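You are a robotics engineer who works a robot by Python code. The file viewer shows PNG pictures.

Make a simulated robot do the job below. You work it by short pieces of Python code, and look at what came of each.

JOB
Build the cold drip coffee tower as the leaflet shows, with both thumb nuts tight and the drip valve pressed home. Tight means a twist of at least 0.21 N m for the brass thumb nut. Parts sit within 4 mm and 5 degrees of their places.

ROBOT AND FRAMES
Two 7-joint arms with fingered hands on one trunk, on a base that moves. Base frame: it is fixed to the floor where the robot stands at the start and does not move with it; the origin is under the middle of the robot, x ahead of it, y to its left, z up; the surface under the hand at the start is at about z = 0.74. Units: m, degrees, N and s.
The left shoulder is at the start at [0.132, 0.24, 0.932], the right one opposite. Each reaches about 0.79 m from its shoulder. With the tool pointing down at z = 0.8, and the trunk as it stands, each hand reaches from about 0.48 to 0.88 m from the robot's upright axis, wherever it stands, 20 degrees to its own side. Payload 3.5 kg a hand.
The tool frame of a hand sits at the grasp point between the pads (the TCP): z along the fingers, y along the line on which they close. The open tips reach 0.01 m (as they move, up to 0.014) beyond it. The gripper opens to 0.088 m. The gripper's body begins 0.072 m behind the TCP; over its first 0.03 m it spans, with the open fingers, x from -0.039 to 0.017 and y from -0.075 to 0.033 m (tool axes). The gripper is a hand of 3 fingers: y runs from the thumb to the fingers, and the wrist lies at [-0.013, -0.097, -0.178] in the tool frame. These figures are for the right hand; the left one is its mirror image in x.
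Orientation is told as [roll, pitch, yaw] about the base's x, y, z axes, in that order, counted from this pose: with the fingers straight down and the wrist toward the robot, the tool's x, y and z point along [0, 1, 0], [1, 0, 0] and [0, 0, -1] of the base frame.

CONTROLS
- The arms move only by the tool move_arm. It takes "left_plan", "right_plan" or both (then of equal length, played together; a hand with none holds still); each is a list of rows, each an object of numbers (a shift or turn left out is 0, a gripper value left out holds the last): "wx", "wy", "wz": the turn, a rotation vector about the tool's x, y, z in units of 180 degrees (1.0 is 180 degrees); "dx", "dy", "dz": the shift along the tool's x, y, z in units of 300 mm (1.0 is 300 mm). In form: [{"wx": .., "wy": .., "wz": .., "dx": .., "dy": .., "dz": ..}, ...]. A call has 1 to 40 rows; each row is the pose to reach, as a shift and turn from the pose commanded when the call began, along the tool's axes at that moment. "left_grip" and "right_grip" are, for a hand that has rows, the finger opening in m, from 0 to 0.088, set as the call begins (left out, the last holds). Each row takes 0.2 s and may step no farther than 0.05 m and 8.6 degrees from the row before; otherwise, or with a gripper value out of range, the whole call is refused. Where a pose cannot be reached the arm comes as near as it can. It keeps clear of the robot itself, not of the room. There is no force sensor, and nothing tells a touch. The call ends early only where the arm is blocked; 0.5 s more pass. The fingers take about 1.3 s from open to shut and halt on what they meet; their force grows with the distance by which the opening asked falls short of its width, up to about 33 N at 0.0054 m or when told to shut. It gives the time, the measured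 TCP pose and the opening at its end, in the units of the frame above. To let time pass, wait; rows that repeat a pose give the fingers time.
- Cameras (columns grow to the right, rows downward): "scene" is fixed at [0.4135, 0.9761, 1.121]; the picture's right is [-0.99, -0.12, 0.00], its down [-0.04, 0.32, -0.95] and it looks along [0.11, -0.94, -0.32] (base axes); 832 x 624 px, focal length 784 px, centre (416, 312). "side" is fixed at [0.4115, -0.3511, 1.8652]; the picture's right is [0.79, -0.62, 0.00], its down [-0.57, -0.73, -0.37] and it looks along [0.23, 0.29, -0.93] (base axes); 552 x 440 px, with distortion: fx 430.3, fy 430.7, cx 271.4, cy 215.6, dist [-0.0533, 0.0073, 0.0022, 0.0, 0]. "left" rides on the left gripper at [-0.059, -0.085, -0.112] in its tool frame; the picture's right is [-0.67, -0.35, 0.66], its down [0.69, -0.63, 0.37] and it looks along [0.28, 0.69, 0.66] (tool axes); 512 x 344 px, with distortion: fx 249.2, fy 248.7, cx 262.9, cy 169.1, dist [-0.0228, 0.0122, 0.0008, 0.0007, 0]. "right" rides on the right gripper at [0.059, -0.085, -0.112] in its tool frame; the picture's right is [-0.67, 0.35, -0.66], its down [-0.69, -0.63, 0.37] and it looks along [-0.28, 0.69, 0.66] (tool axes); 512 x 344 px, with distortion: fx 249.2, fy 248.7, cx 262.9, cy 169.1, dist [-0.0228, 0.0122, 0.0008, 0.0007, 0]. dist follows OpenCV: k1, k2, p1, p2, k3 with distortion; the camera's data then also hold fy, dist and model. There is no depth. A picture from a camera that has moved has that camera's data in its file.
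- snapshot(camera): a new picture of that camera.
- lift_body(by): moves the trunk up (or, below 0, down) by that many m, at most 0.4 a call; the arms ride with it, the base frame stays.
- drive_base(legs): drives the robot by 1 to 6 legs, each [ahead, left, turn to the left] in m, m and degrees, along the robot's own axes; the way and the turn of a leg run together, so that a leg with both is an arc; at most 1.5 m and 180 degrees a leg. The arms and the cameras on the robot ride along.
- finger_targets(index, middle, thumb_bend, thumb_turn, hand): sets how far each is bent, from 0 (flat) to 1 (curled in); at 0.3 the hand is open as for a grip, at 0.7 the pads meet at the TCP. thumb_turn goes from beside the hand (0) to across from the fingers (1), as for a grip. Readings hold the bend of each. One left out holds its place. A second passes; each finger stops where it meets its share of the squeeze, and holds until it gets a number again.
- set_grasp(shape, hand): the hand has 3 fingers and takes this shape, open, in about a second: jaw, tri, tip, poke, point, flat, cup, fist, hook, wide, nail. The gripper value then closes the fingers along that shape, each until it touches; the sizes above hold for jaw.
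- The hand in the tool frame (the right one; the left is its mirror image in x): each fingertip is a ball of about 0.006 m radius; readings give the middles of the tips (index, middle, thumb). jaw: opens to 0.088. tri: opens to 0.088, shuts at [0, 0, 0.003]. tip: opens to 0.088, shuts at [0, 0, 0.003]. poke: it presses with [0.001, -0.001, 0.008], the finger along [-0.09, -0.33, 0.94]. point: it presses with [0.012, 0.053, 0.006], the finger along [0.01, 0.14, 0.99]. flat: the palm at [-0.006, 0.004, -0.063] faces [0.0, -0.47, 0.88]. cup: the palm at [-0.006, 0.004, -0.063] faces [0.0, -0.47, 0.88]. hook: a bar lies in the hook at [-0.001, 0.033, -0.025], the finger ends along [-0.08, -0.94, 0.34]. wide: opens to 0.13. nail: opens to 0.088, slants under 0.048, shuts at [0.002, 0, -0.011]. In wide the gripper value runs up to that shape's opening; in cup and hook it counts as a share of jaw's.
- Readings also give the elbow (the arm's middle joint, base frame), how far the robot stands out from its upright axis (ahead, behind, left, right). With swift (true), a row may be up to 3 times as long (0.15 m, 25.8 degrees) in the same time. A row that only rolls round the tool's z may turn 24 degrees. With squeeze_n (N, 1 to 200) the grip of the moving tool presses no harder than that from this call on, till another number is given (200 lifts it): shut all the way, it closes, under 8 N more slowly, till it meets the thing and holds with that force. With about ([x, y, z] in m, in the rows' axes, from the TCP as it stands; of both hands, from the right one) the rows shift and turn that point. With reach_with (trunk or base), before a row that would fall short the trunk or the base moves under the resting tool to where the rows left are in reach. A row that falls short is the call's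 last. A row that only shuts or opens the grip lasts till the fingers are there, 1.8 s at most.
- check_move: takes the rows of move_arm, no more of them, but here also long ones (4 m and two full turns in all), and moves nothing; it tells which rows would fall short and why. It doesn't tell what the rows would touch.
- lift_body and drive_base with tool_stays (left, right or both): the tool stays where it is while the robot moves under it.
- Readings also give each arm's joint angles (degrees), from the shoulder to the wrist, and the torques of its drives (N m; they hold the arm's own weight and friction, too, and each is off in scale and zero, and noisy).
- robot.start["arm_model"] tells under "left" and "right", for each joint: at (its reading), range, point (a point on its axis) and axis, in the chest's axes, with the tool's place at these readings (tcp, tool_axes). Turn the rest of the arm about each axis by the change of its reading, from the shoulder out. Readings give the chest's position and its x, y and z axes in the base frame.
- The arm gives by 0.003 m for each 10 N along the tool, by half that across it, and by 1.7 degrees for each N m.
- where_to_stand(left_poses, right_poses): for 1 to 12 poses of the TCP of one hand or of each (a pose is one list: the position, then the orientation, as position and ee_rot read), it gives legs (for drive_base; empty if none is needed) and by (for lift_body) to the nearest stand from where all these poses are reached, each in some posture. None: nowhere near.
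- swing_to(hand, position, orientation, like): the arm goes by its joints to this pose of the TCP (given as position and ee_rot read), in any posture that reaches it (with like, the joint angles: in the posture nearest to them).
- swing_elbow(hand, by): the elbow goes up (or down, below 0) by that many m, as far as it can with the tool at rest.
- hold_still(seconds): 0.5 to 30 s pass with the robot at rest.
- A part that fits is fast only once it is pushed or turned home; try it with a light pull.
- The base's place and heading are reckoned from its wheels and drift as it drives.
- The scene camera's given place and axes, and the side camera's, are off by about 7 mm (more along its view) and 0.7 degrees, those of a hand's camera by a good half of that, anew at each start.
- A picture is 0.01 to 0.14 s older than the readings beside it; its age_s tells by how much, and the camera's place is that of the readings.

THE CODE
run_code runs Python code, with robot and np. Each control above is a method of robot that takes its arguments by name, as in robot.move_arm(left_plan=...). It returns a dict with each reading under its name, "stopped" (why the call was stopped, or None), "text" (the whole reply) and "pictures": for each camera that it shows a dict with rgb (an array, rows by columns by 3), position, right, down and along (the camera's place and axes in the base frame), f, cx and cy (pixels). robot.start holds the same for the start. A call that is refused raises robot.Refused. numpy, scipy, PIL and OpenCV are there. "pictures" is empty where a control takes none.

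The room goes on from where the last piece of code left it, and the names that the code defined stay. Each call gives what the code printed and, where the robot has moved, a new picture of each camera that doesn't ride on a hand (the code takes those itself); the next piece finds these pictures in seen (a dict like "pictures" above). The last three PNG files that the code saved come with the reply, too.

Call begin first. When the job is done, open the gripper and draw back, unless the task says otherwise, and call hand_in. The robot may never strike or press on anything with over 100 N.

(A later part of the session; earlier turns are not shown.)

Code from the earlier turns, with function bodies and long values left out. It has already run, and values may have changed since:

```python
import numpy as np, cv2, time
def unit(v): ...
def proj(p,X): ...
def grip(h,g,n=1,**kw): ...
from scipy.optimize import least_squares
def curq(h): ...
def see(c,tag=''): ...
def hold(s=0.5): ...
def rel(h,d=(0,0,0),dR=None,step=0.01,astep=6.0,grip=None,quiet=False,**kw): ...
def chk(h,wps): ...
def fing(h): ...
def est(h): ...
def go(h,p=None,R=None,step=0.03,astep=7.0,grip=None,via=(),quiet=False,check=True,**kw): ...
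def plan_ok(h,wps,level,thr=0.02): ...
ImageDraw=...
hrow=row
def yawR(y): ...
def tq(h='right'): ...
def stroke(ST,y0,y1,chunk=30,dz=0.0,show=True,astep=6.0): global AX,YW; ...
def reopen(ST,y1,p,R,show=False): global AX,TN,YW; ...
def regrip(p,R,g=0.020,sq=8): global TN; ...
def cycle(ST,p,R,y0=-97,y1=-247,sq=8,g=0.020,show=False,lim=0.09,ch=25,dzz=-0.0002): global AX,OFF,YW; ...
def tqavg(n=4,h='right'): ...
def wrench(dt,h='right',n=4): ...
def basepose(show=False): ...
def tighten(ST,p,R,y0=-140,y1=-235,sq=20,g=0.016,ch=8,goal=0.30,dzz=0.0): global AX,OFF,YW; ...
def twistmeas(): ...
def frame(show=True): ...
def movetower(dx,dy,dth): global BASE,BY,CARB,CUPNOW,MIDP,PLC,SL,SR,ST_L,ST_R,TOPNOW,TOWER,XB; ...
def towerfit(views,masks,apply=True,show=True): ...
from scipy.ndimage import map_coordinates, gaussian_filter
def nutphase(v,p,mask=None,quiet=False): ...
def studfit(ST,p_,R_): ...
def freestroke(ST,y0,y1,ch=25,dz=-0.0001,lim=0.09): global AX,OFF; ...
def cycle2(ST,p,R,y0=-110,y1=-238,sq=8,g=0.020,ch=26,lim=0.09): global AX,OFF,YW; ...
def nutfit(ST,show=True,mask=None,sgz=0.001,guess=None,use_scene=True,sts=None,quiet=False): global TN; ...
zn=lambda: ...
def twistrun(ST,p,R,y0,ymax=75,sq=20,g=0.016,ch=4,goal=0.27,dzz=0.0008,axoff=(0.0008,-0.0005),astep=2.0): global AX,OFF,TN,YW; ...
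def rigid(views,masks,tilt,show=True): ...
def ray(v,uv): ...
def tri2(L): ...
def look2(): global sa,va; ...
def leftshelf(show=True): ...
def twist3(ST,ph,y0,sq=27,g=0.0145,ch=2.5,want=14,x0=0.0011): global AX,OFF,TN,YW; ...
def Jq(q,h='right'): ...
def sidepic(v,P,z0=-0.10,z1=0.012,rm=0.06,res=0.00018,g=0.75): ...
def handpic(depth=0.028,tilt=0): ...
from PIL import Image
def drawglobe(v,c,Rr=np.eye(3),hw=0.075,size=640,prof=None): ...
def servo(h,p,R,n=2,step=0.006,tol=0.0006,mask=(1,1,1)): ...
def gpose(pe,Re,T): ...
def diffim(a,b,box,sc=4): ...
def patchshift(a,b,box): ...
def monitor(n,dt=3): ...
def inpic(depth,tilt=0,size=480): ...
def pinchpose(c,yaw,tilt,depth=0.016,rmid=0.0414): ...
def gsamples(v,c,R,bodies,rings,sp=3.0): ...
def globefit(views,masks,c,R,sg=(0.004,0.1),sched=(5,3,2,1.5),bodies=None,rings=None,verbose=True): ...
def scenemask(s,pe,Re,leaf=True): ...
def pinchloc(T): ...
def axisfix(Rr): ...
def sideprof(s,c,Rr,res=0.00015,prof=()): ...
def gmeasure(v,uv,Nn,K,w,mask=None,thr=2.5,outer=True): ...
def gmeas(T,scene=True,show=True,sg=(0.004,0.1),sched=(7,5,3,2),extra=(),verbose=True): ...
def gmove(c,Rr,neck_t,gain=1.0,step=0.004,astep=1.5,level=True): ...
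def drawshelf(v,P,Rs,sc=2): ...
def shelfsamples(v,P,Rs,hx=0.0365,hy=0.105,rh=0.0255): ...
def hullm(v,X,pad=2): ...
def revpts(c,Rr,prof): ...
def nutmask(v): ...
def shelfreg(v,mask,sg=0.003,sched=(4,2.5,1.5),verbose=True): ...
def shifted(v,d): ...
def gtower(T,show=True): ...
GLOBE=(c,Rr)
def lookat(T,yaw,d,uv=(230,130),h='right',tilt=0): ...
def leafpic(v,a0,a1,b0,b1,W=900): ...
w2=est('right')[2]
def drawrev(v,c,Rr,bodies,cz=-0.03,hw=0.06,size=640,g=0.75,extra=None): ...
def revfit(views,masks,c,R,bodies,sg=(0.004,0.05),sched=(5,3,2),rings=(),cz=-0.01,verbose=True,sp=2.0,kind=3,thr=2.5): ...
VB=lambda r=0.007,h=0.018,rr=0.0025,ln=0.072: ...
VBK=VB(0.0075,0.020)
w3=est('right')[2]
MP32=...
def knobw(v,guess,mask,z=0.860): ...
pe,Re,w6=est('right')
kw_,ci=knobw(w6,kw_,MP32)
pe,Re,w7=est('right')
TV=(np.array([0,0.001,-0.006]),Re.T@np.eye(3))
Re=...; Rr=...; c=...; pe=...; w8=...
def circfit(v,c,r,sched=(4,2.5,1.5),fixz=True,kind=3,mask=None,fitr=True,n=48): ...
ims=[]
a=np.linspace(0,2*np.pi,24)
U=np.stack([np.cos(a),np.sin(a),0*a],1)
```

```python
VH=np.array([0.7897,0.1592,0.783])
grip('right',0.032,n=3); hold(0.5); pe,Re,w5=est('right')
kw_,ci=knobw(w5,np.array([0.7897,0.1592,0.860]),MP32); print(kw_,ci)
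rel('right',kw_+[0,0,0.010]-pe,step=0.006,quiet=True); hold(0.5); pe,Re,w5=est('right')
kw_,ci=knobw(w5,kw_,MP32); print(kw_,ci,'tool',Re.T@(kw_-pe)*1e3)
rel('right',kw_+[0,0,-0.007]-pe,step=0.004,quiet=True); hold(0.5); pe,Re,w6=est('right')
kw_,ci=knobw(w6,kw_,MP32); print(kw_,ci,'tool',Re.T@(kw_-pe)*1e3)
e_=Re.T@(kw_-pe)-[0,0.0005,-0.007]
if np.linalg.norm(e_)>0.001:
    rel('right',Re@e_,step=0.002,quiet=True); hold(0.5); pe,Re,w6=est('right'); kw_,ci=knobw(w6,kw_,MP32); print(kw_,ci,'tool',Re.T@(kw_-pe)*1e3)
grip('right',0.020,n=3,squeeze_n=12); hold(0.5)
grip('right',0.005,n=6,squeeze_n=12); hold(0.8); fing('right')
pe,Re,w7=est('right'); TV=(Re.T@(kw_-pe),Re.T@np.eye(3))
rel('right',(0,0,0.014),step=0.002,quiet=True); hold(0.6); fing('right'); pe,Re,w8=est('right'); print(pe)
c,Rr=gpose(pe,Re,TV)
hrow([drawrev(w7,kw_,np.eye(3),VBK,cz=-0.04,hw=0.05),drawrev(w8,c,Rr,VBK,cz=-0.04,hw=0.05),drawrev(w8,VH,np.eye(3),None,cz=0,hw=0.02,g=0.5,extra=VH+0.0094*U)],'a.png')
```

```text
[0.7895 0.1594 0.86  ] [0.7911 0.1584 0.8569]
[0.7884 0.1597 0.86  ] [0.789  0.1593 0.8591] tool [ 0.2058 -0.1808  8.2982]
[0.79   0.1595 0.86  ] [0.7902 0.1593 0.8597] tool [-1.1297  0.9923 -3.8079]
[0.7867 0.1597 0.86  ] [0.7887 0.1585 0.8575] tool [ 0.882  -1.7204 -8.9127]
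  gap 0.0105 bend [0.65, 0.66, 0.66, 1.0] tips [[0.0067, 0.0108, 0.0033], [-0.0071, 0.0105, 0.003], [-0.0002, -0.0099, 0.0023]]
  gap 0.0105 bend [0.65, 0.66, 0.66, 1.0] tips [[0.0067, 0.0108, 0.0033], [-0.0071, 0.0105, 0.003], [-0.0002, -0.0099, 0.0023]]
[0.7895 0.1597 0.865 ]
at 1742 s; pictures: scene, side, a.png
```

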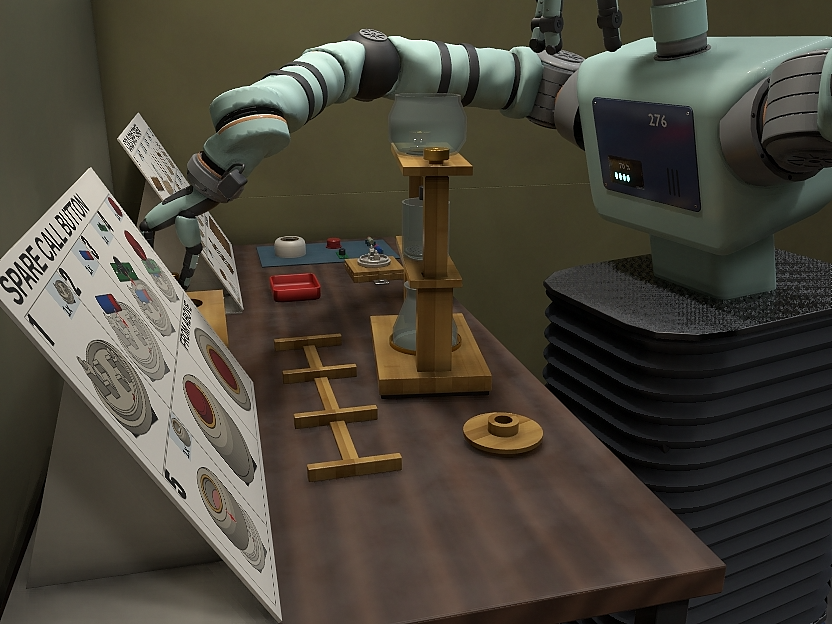

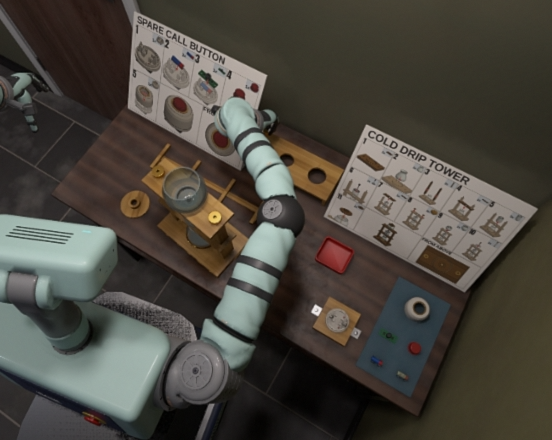

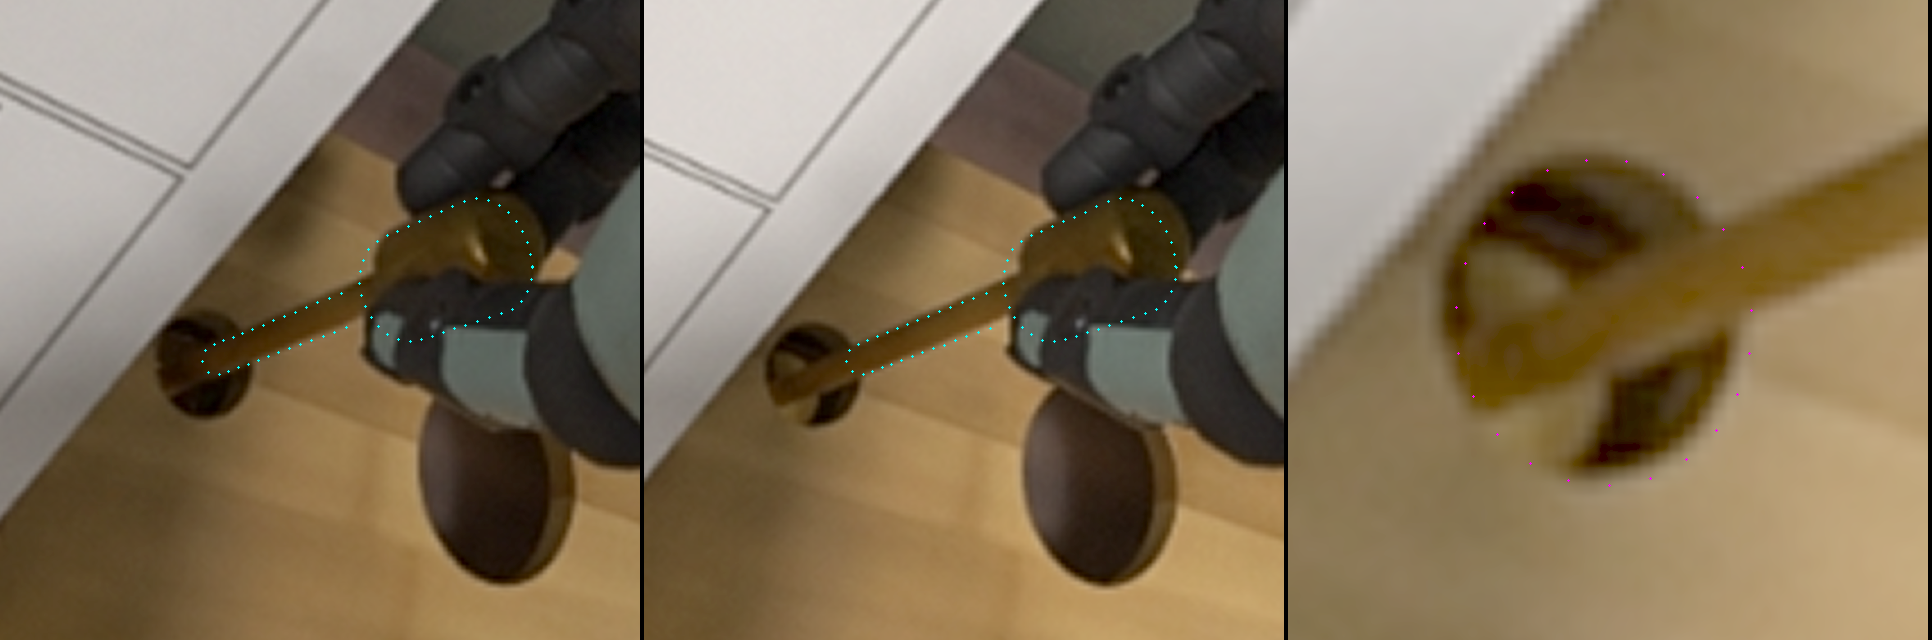

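```python
def toolview(v,pe,Re):
    w=dict(v)
    for k in('right','down','along'): w[k]=Re.T@np.array(v[k])
    w['position']=Re.T@(np.array(v['position'])-pe); return w
HOLE=[VH.copy()]
def collarmeas(zc_=0.0955,show=None):
    pe,Re,v=est('right')
    x,md,n_=circfit(v,HOLE[0],0.0093,kind=1,fitr=False); HOLE[0]=x[:3]
    return pe,Re,v,x[:3]
pe,Re,v,hc=collarmeas()
camd=np.array(v['position'])-hc; far=-unit(camd*[1,1,0]); print(far,np.degrees(np.arctan2(np.hypot(*camd[:2]),camd[2])))
SEQ=[(pe,Re,v,hc)]
for i in range(5):
    rel('right',far*0.002,step=0.002,quiet=True); hold(0.5); SEQ.append(collarmeas()); print(np.round(SEQ[-1][1].T@(SEQ[-1][3]-SEQ[-1][0])*1e3,1),np.round(SEQ[-1][3],4))
def pxcrop(v,box,sc=8,g=0.55):
    A=v['rgb'][box[1]:box[3],box[0]:box[2]]; im=Image.fromarray((255*(A/255.)**g).astype(np.uint8)).resize((A.shape[1]*sc,A.shape[0]*sc),Image.BICUBIC); d=ImageDraw.Draw(im)
    for x in range(0,A.shape[1],10): d.line([(x*sc+sc/2,0),(x*sc+sc/2,8)],fill='white'); d.text((x*sc+6,8),str(box[0]+x),fill='white')
    for y in range(0,A.shape[0],10): d.line([(0,y*sc+sc/2),(8,y*sc+sc/2)],fill='white'); d.text((10,y*sc),str(box[1]+y),fill='white')
    return im
hrow([pxcrop(q[2],(170,210,230,270),10) for q in SEQ[:3]],'a.png'); hrow([pxcrop(q[2],(170,210,230,270),10) for q in SEQ[3:]],'b.png'); fing('right')
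```

```text
[ 0.8558 -0.5173 -0.    ] 28.313263271956007
[ 1.8 -0.6 83.3] [0.7899 0.1605 0.783 ]
[ 2.3 -3.6 83.6] [0.7889 0.1602 0.783 ]
[ 4.1 -4.8 82.5] [0.79  0.16  0.783]
[ 4.4 -6.4 83.3] [0.7887 0.1593 0.783 ]
[ 5.6 -8.5 82.5] [0.7902 0.16   0.783 ]
  gap 0.0107 bend [0.66, 0.66, 0.66, 1.0] tips [[0.0076, 0.0114, 0.0027], [-0.0078, 0.011, 0.0031], [0.0001, -0.0097, 0.0014]]
at 1747 s; pictures: scene, side, a.png, b.png
```

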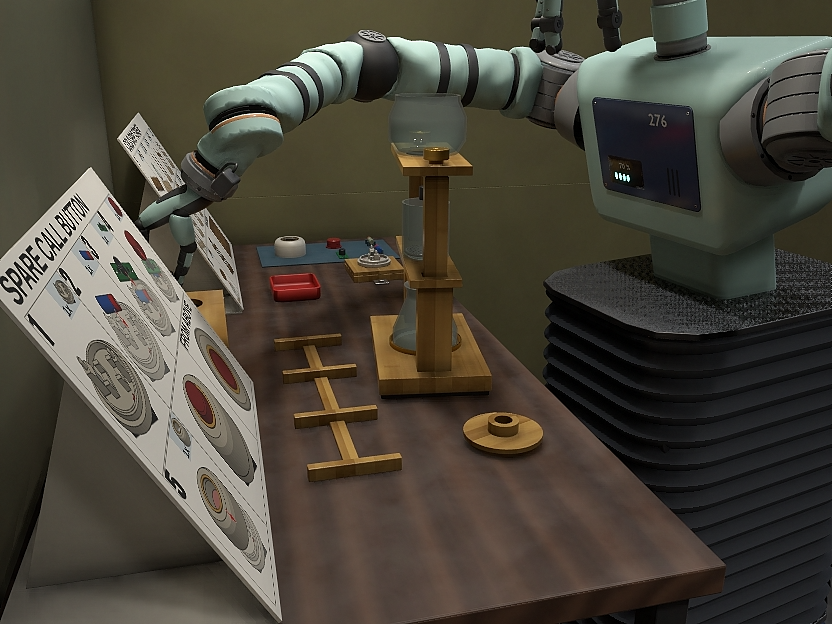

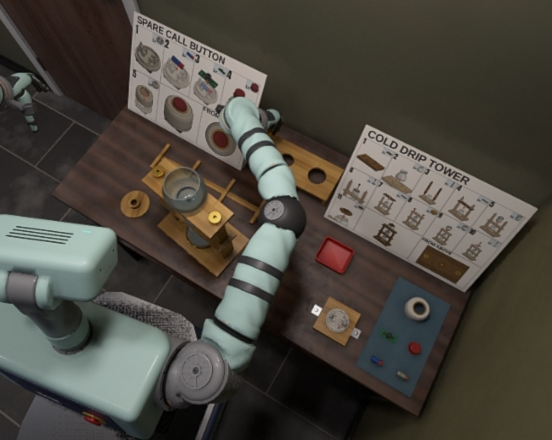

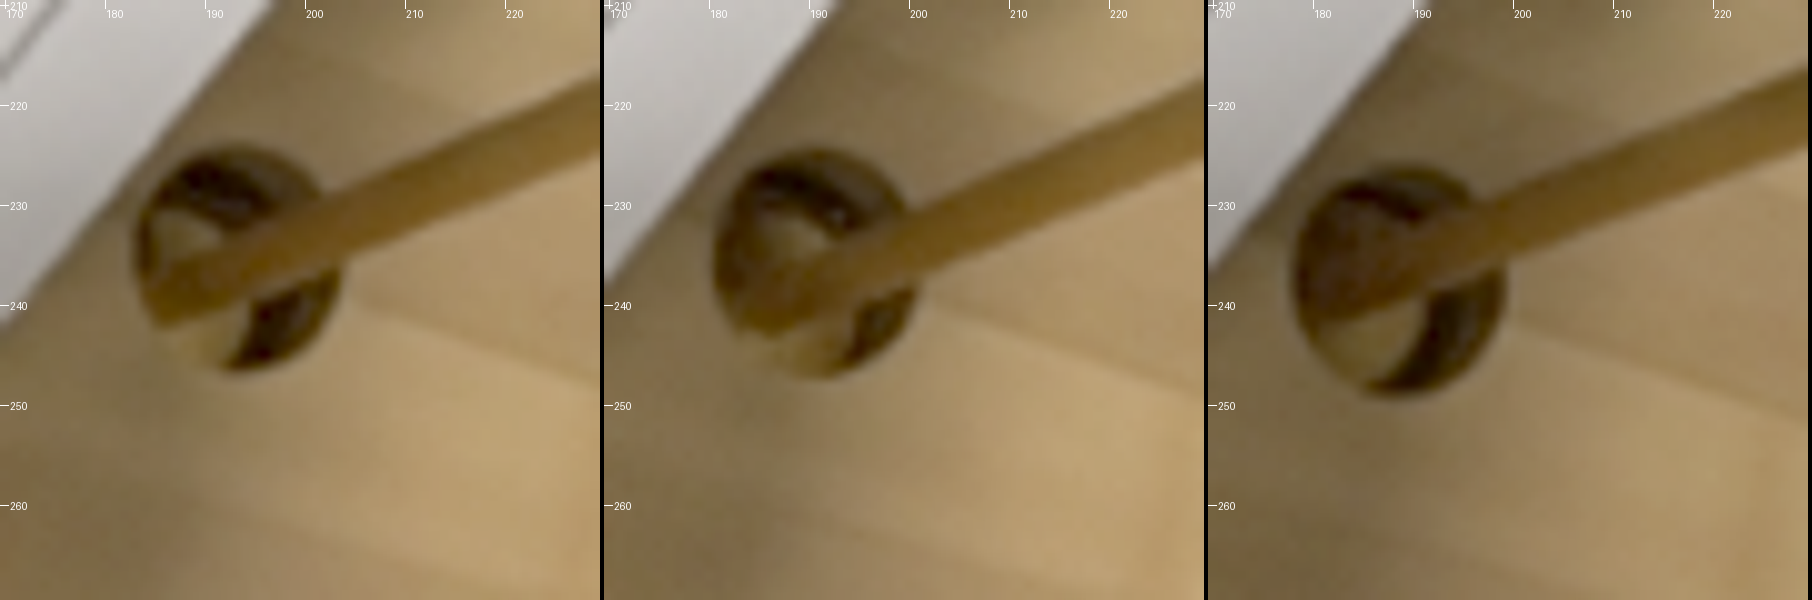

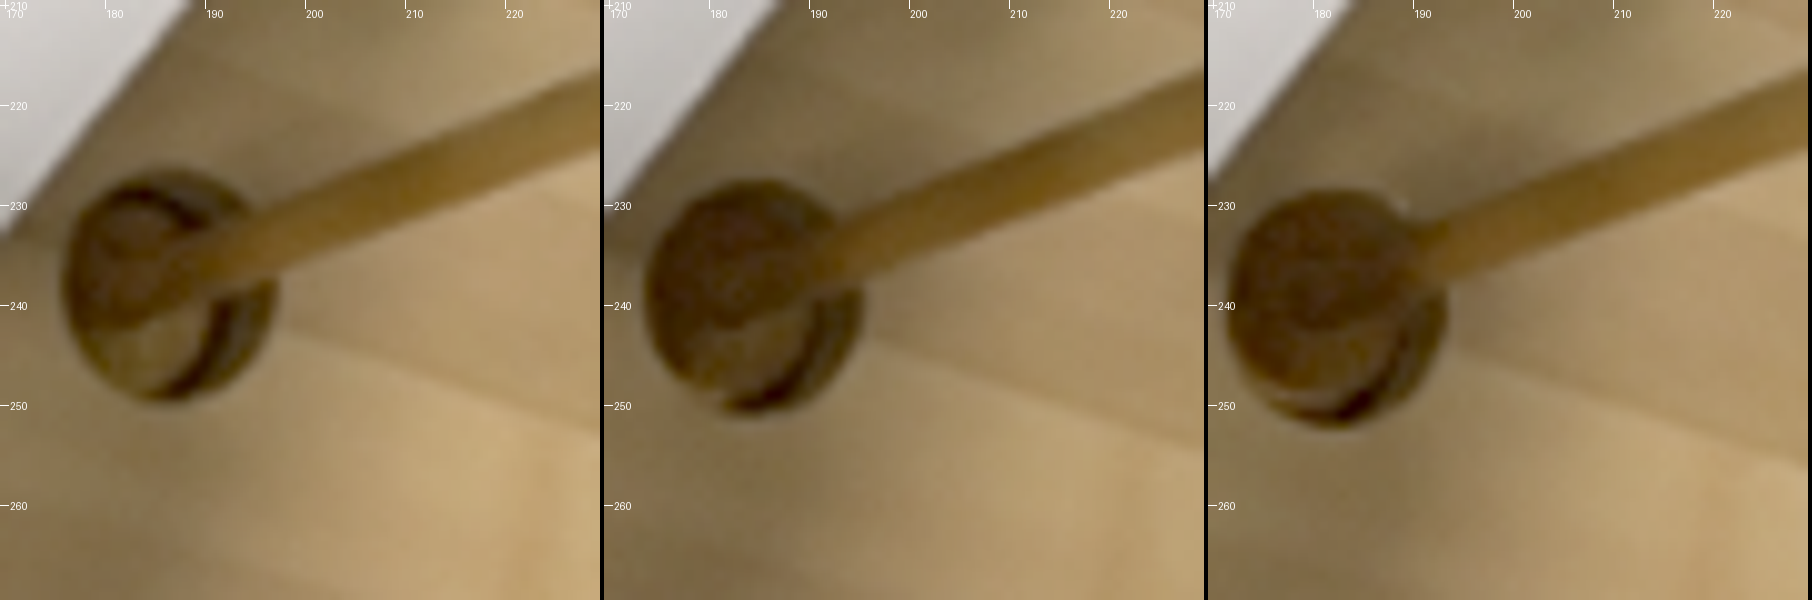

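```python
for i in range(2):
    rel('right',far*0.002,step=0.002,quiet=True); hold(0.5); SEQ.append(collarmeas()); print(np.round(SEQ[-1][1].T@(SEQ[-1][3]-SEQ[-1][0])*1e3,1),np.round(SEQ[-1][3],4))
hrow([pxcrop(q[2],(160,210,220,270),10) for q in SEQ[-3:]],'b.png'); fing('right')
```

```text
[  6.5 -10.   83. ] [0.7887 0.1593 0.783 ]
[  7.8 -11.7  83.4] [0.7898 0.1594 0.783 ]
  gap 0.0104 bend [0.67, 0.67, 0.66, 1.0] tips [[0.0071, 0.0101, 0.0031], [-0.0078, 0.0107, 0.002], [0.0, -0.0101, 0.0013]]
at 1749 s; pictures: scene, side, b.png
```

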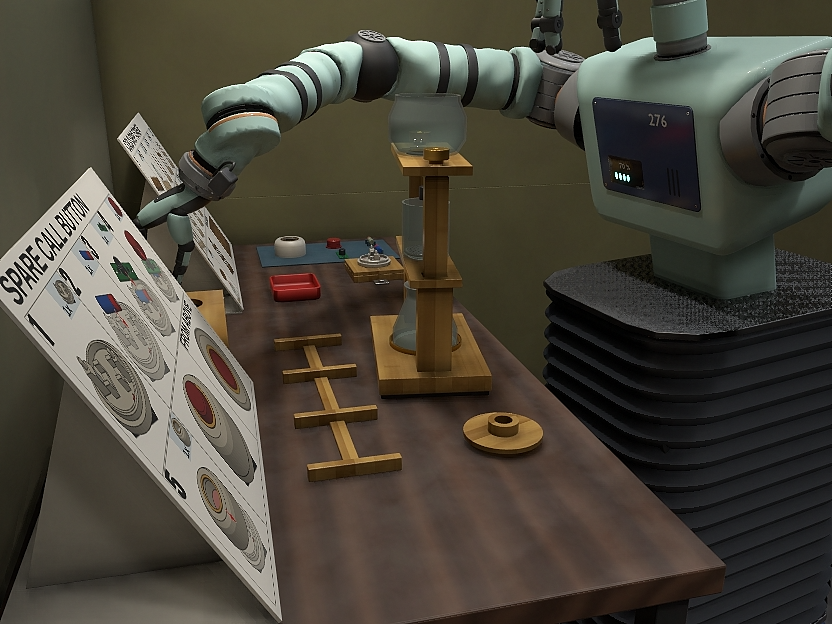

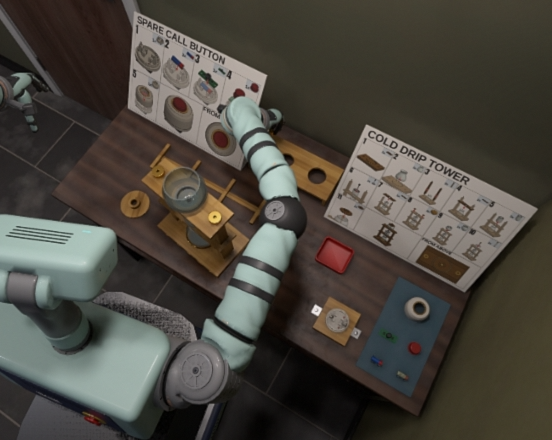

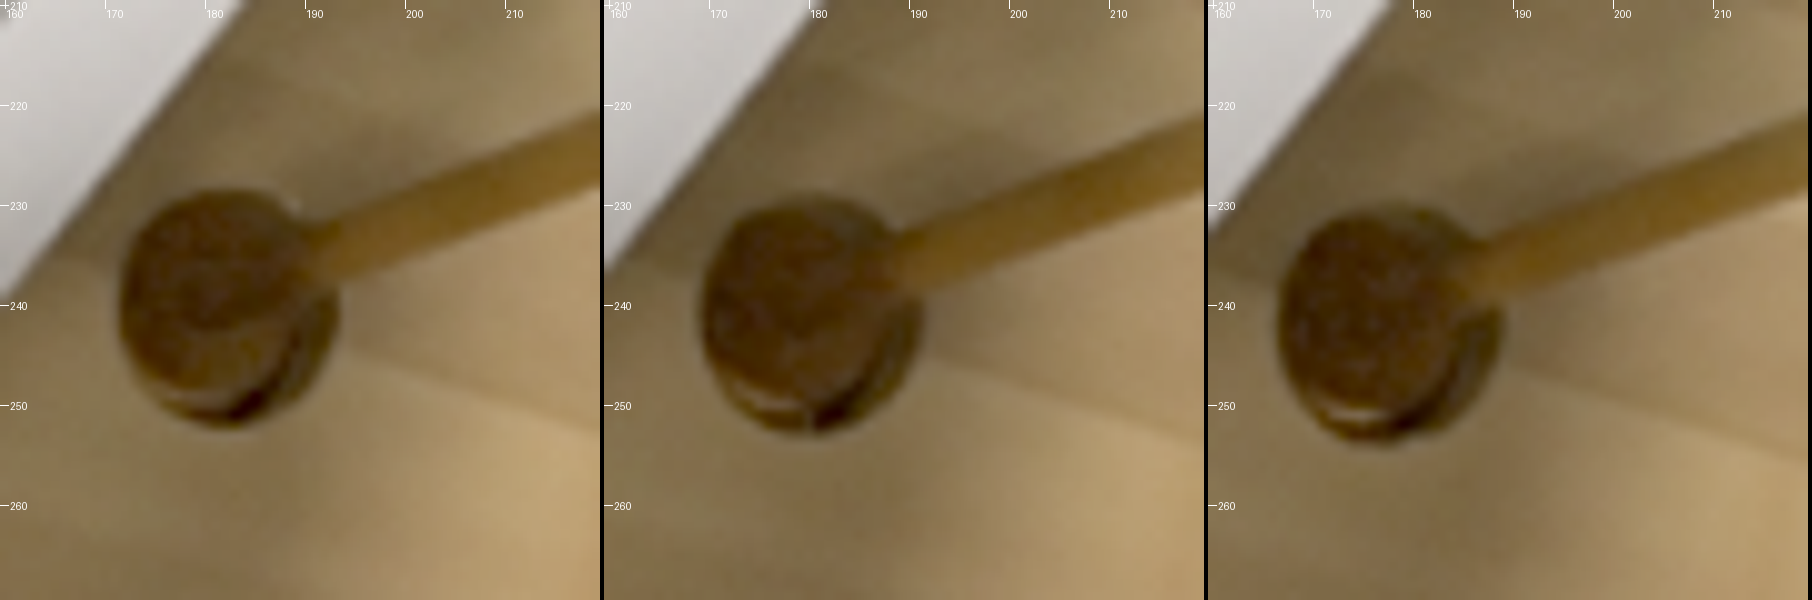

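```python
def collarfit(pe,Re,v,hc,guess=None,zt=0.096):
    zc_=pe[2]-zt
    m=~hullm(v,hc+0.0088*U,0) if zc_<0.783 else np.zeros((344,512),bool)
    g=np.array([hc[0],hc[1],zc_]) if guess is None else np.array([guess[0],guess[1],zc_])
    rod=np.zeros((344,512),np.uint8); a_,b_=proj(v,np.array([g,pe+Re@[0,0,0.012]])); cv2.line(rod,tuple(np.round(a_).astype(int)),tuple(np.round(b_).astype(int)),1,7)
    best_=None
    a=np.linspace(0,2*np.pi,60,endpoint=False); U_=np.stack([np.cos(a),np.sin(a),0*a],1); I=gaussian_filter(v['rgb'].astype(float).mean(2),0.5)
    for dx in np.arange(-0.006,0.0061,0.00025):
        for dy in np.arange(-0.006,0.0061,0.00025):
            c_=g+[dx,dy,0]; ui=proj(v,c_+0.0071*U_); uo=proj(v,c_+0.0087*U_); ix=np.round(uo).astype(int)
            ok=~m[ix[:,1],ix[:,0]]&(rod[ix[:,1],ix[:,0]]==0)
            sc_=np.clip(np.log(map_coordinates(I,[ui[ok,1],ui[ok,0]],order=1)+4)-np.log(map_coordinates(I,[uo[ok,1],uo[ok,0]],order=1)+4),-0.5,1).sum()
            if best_ is None or sc_>best_[0]: best_=(sc_,c_,ok.sum())
    c_=best_[1]; print('  collar-hole mm',np.round((c_-hc)*1e3,1),'score',round(best_[0],1),best_[2],'tool',np.round(Re.T@(c_-pe)*1e3,1))
    return c_,drawrev(v,hc,np.eye(3),None,cz=-0.004,hw=0.02,size=480,g=0.5,extra=np.r_[hc+0.0094*U,c_+0.0079*U])
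ims=[collarfit(*SEQ[0])[1],collarfit(*SEQ[-1],guess=SEQ[-1][3]+far*0.005)[1]]
rel('right',-far*0.010,step=0.002,quiet=True); hold(0.6); q=collarmeas(); cc,im=collarfit(*q); ims.append(im)
rel('right',np.r_[(q[3]-cc)[:2],0.003],step=0.002,quiet=True); hold(0.6); q=collarmeas(); cc,im=collarfit(*q); ims.append(im)
hrow(ims,'a.png')
```

```text
collar-hole mm [ -0.5  -0.8 -14. ] score 13.5 18 tool [-0.3 -0.4 96. ]
  collar-hole mm [  2.8  -1.1 -12.7] score 5.1 26 tool [ 6.6 -8.9 96. ]
  collar-hole mm [  1.5  -0.8 -12.6] score 15.1 20 tool [ 2.5 -1.4 96. ]
  collar-hole mm [ -0.2   0.3 -10.3] score 15.0 19 tool [ 2.3 -0.9 96. ]
at 1752 s; pictures: scene, side, a.png
```

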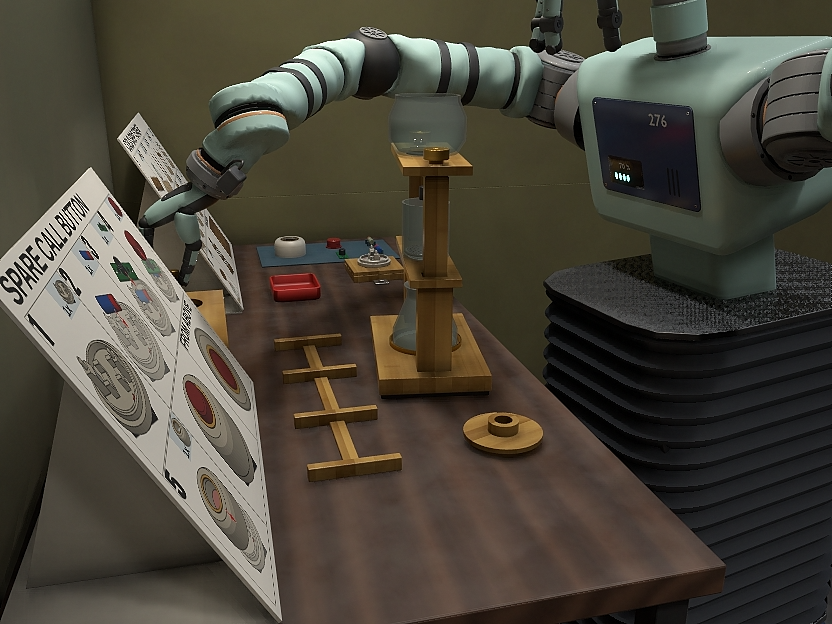

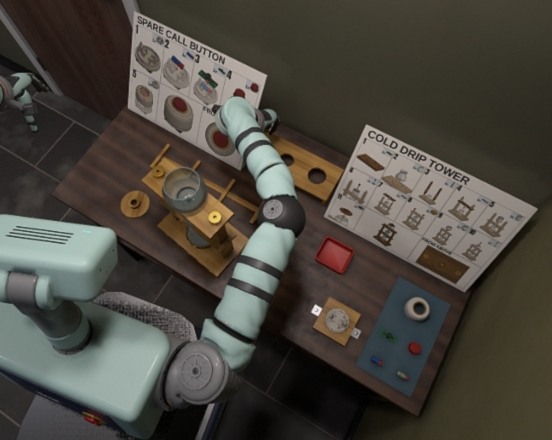

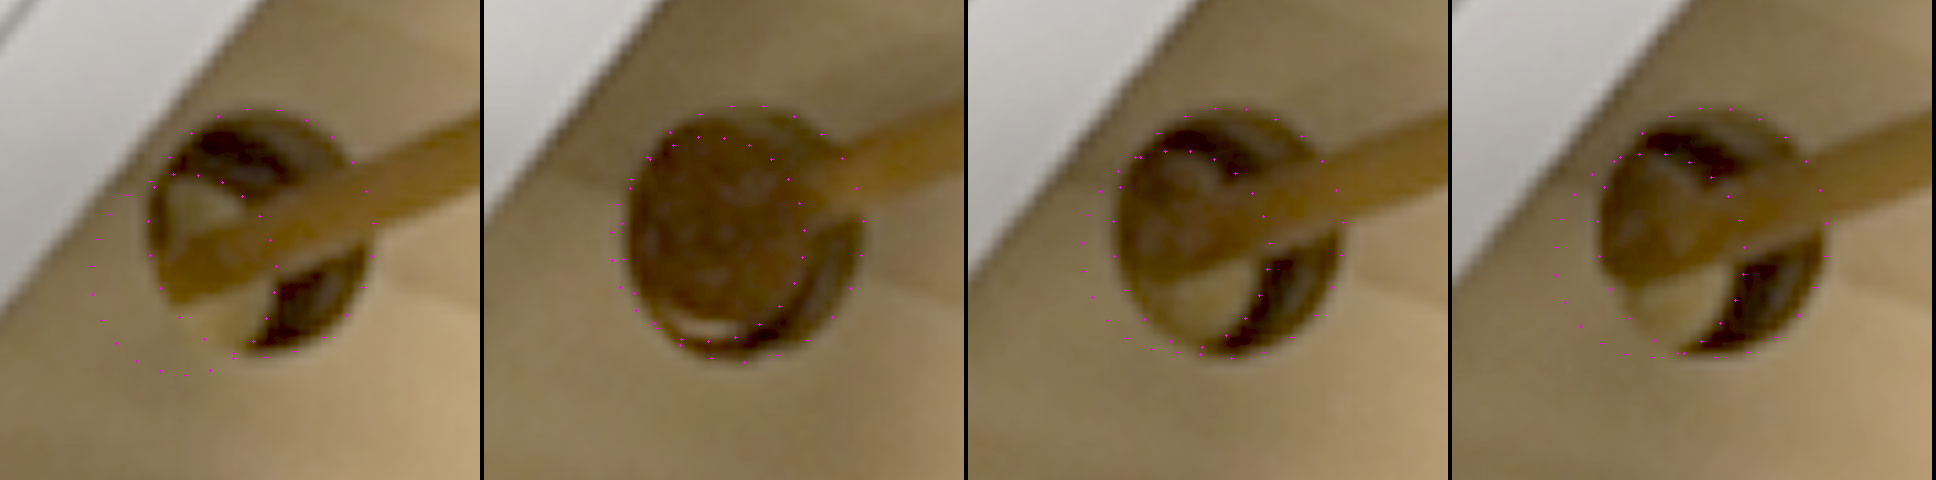

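```python
ZT=0.0995
q=collarmeas(); cc,im=collarfit(*q,zt=ZT); kref=q[2]; ims=[]
for i in range(4):
    e_=(q[3]-cc)[:2]; e_=e_*(np.linalg.norm(e_)>0.0004)
    rel('right',np.r_[e_*0.8,0.002],step=0.0015,quiet=True); hold(0.6); q=collarmeas(); cc,im=collarfit(*q,zt=ZT); ims.append(im)
    sl_=patchshift(kref,q[2],(248,196,276,212)); print('   knob shift px',sl_,'hand z',round(q[0][2],4))
    if sl_[0]<-1.5: break
hrow(ims,'a.png')
```

```text
collar-hole mm [  1.2  -0.5 -13.8] score 15.4 19 tool [ 1.5  0.5 99.5]
  collar-hole mm [  1.2  -0.8 -11.4] score 16.3 20 tool [ 1.3  0.4 99.5]
   knob shift px [ 0.01 -0.05] hand z 0.8711
  collar-hole mm [ 0.   0.  -9.1] score 16.8 20 tool [ 1.2  0.1 99.5]
   knob shift px [-0.11  0.08] hand z 0.8734
  collar-hole mm [ 0.   0.  -7.5] score 14.5 21 tool [ 1.4  0.2 99.5]
   knob shift px [-0.24  0.03] hand z 0.875
  collar-hole mm [-0.5  0.  -4.8] score 10.6 22 tool [ 1.7  0.1 99.5]
   knob shift px [-0.25  0.13] hand z 0.8777
at 1758 s; pictures: scene, side, a.png
```

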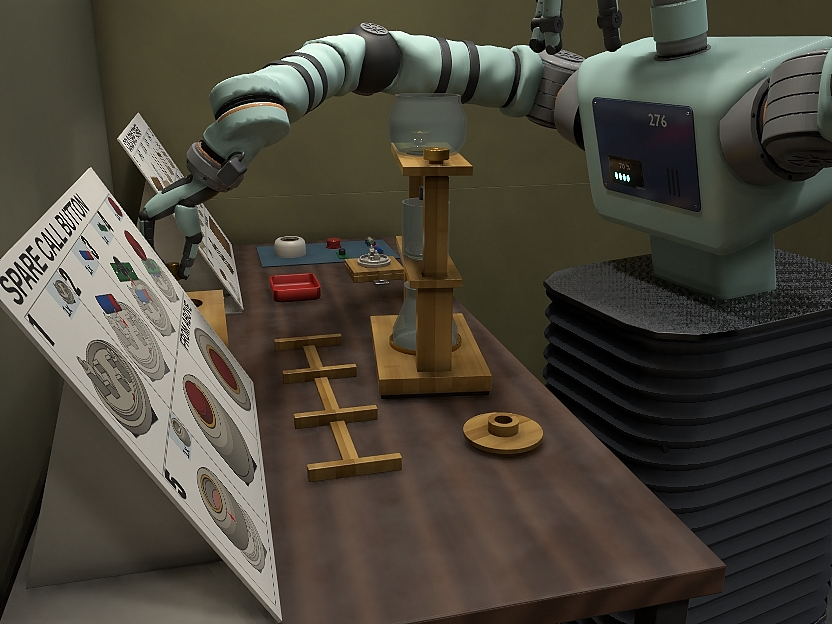

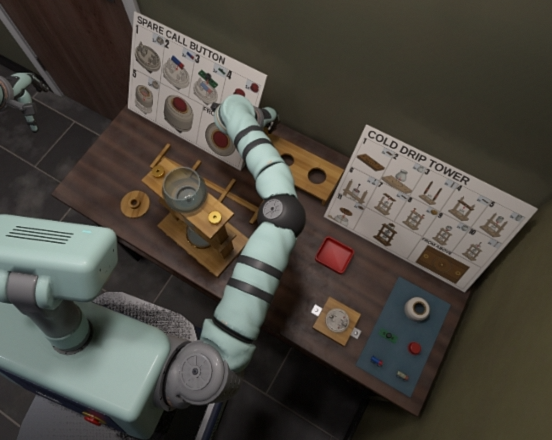

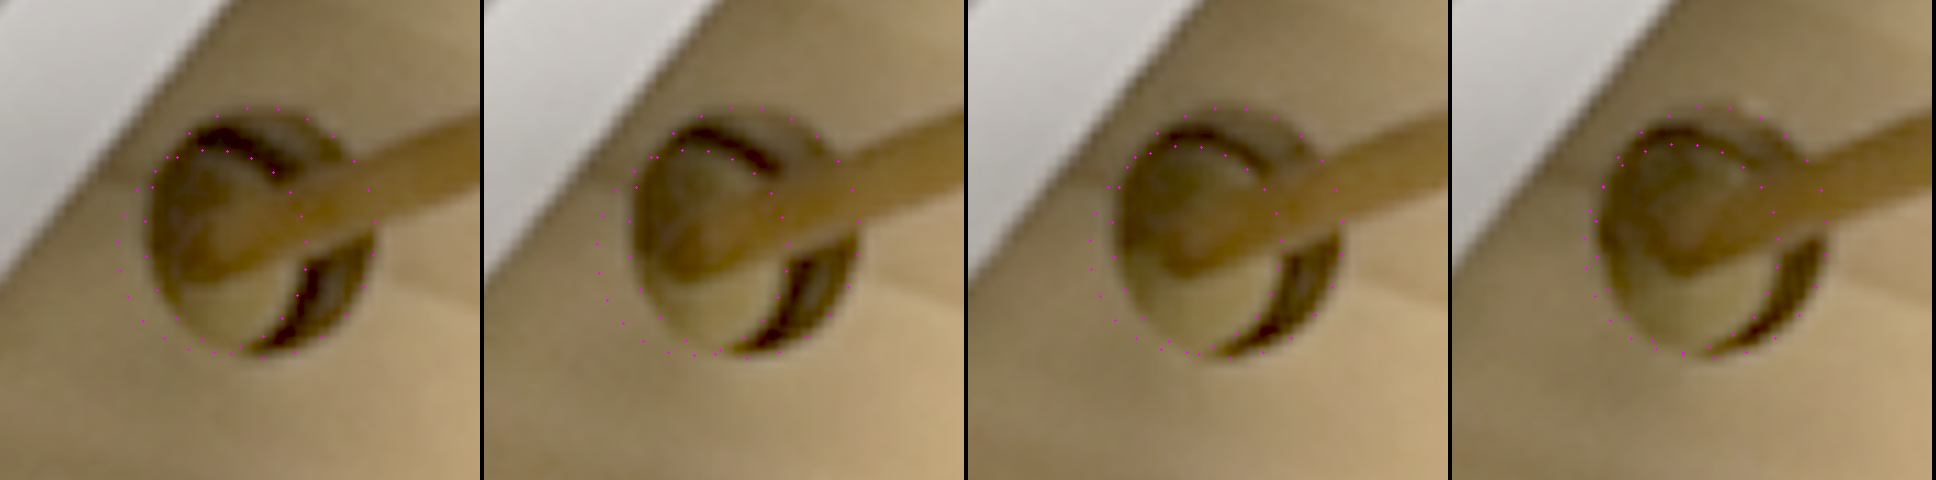

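```python
ims=[]; okk=True
for dz in (0.002,0.002,0.003,0.006):
    rel('right',(0.0001,0,dz),step=0.0015,quiet=True); hold(0.6); pe,Re,v=est('right')
    ims.append(drawrev(v,HOLE[0],np.eye(3),None,cz=0,hw=0.02,size=480,g=0.5))
    sl_=patchshift(kref,v,(248,196,276,212)); print('   knob shift px',sl_,'hand',np.round(pe,4))
    if sl_[0]<-1.8: okk=False; break
if okk:
    rel('right',(0,0,0.03),step=0.004,quiet=True); hold(0.5); pe,Re,v=est('right'); print(patchshift(kref,v,(248,196,276,212)),pe); fing('right')
    Image.fromarray(v['rgb']).resize((1024,688),Image.LANCZOS).save('b.png')
hrow(ims,'a.png')
```

```text
knob shift px [-0.5  -0.03] hand [0.7885 0.1593 0.8788]
   knob shift px [-0.31  0.17] hand [0.7889 0.1592 0.881 ]
   knob shift px [0.58 0.18] hand [0.7883 0.1585 0.8846]
   knob shift px [ 0.23 -0.08] hand [0.7899 0.1585 0.8903]
[ 0.02 -0.36] [0.7906 0.1588 0.9189]
  gap 0.0102 bend [0.68, 0.67, 0.66, 1.0] tips [[0.0071, 0.0101, 0.0031], [-0.0078, 0.0107, 0.0023], [0.0001, -0.0095, 0.002]]
at 1766 s; pictures: scene, side, b.png, a.png
```

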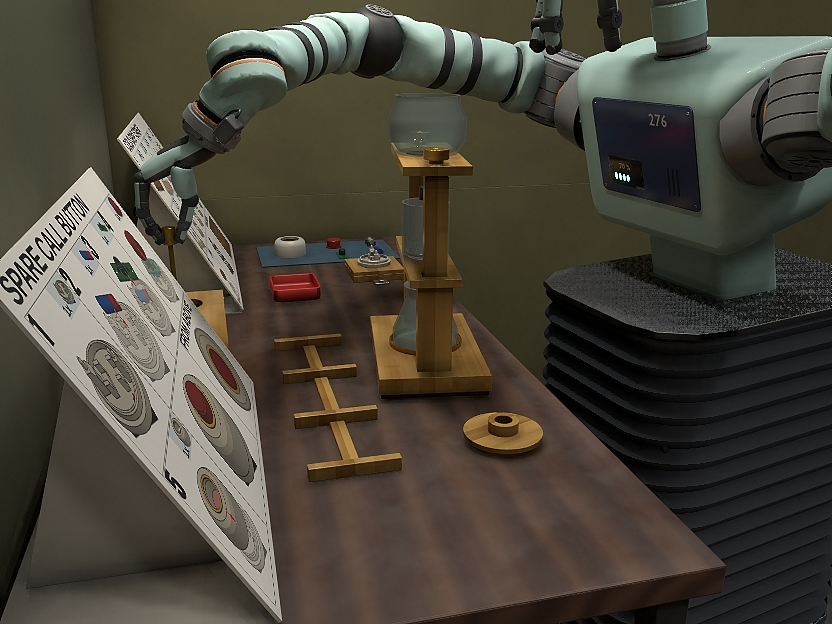

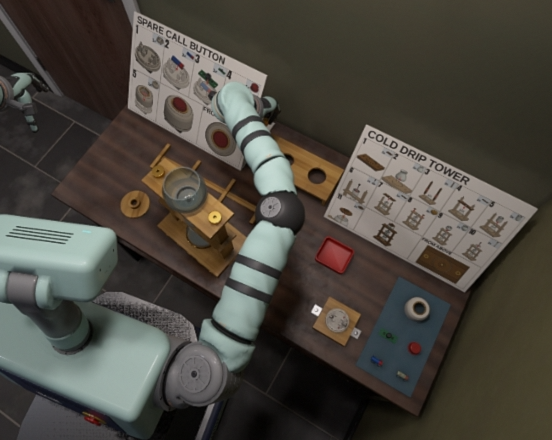

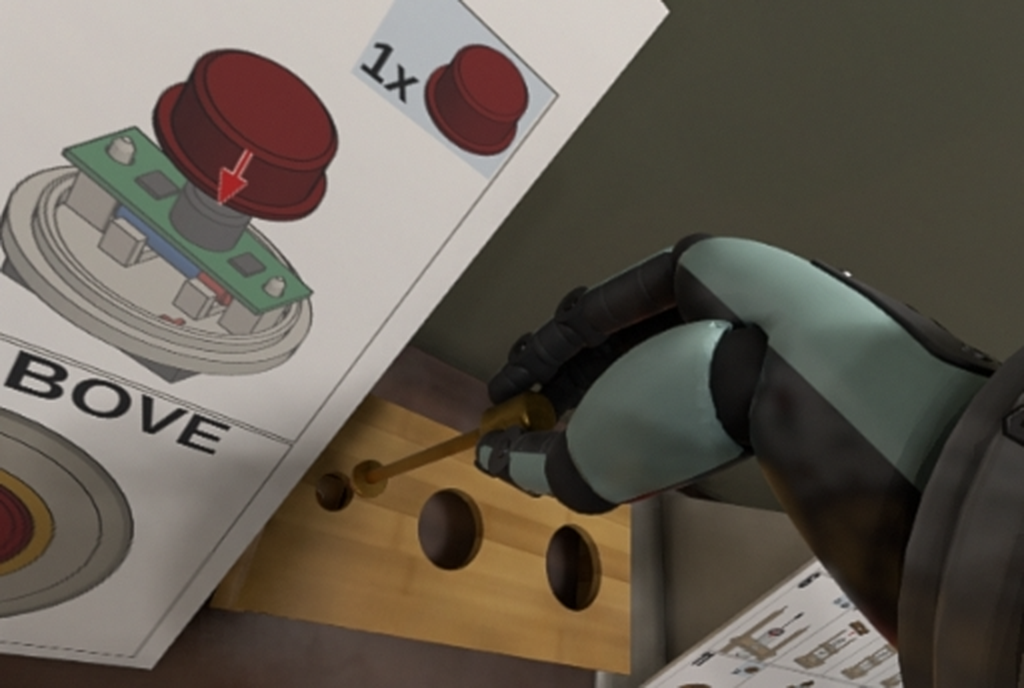

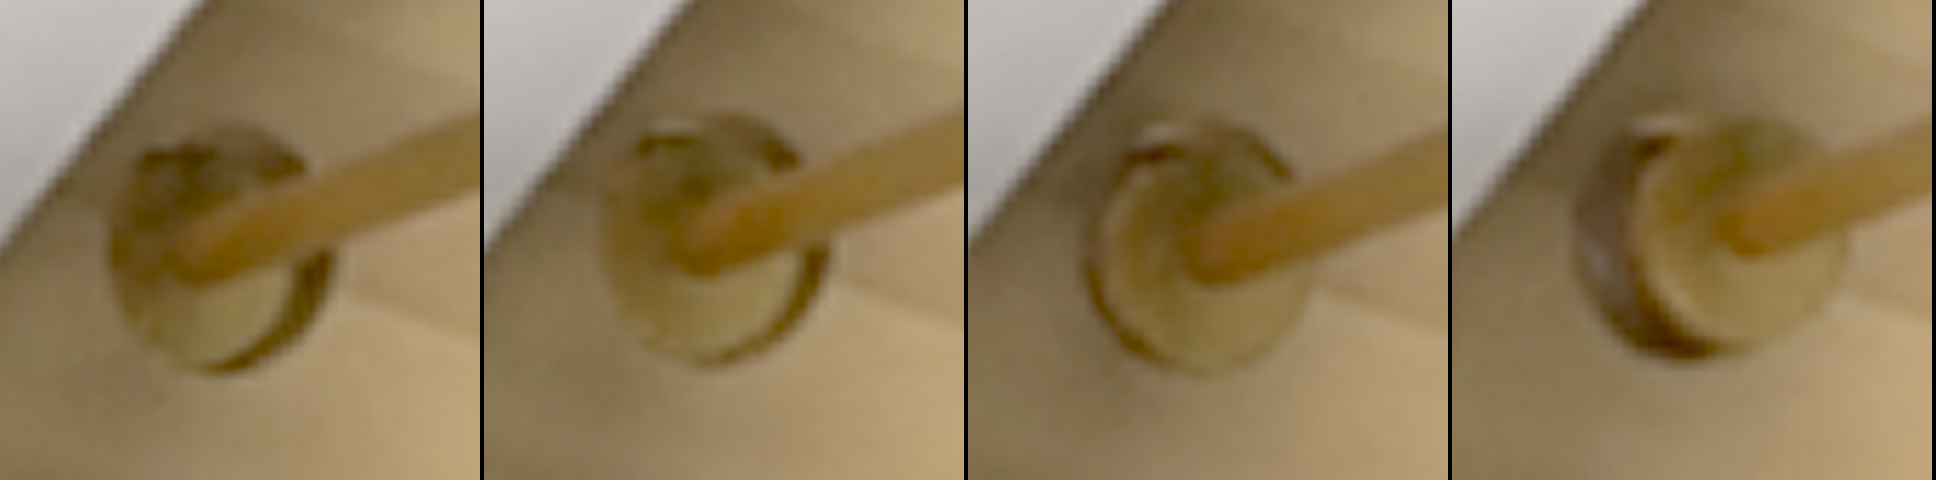

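```python
Rv=yawR(2)
GC=GLOBE[0]
wps=[(np.array([0.76,0.12,0.99]),Rv),(np.array([0.66,0.06,1.14]),Rv),(np.array([0.62,0.06,1.21]),Rv),(np.array([GC[0],GC[1],1.21]),Rv),(np.array([GC[0],GC[1],1.09]),Rv)]
print(chk('right',wps).split('\n')[0]); plan_ok('right',wps[:4],3); plan_ok('right',wps,2)
go('right',*wps[1],via=wps[:1],step=0.012); hold(0.6); pe,Re,v=est('right'); s=see('scene'); print(patchshift(kref,v,(248,196,276,212)),curq('right'))
def sideview(s,c,Rr,hw=0.03,z0=0.015,z1=-0.13,res=0.00015,prof=(),gain=1.4):
    n_=np.array(s['position'])-c; ax=Rr[:,2]; e1=unit(np.cross(ax,n_))
    W=int(2*hw/res);H=int((z0-z1)/res); Y,Z=np.meshgrid((np.arange(W)-W/2)*res,z0-np.arange(H)*res)
    X=c+Y.ravel()[:,None]*e1+Z.ravel()[:,None]*ax; uv=proj(s,X)
    img=np.stack([map_coordinates(s['rgb'][...,k].astype(float),[uv[:,1],uv[:,0]],order=3).reshape(H,W) for k in range(3)],-1)
    im=Image.fromarray((255*(np.clip(img*gain,0,255)/255)**0.8).astype(np.uint8)); d=ImageDraw.Draw(im)
    for z in range(int(np.ceil(z1*100))*10,int(z0*1e3),10):
        y=(z0-z/1e3)/res; d.line([(0,y),(12,y)],fill='white'); d.text((15,y-5),str(z),fill='white')
    for x in range(-int(hw*100)*10,int(hw*1e3)+1,10):
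        xx=x/1e3/res+W/2; d.line([(xx,H-12),(xx,H)],fill='white'); d.text((xx-6,H-25),str(x),fill='white')
    for sg in(-1,1):
        for r_,z_ in prof:
            x,y=sg*r_/res+W/2,(z0-z_)/res; d.ellipse([x-1.5,y-1.5,x+1.5,y+1.5],fill=(0,255,255))
    return im
TV=(np.array([0,0.0005,-0.009]),Re.T@np.eye(3)); c,Rr=gpose(pe,Re,TV)
hrow([sideview(s,c,Rr),drawrev(v,c,Rr,VBK,cz=-0.05,hw=0.05,size=960)],'a.png')
```

```text
every row is in reach
  planned clearance tower/leaflets [0.075 0.041] [ 162.   47.  -93.   92. -118.  133. -129.]
  planned clearance tower/leaflets [0.062 0.041] [ 148.   48.  -87.  111. -122.  125. -105.]
[-1.13 -2.74] [ 146.6   56.8  -96.2   91.4 -124.2  116.6 -130.2]
at 1772 s; pictures: scene, side, a.png
```

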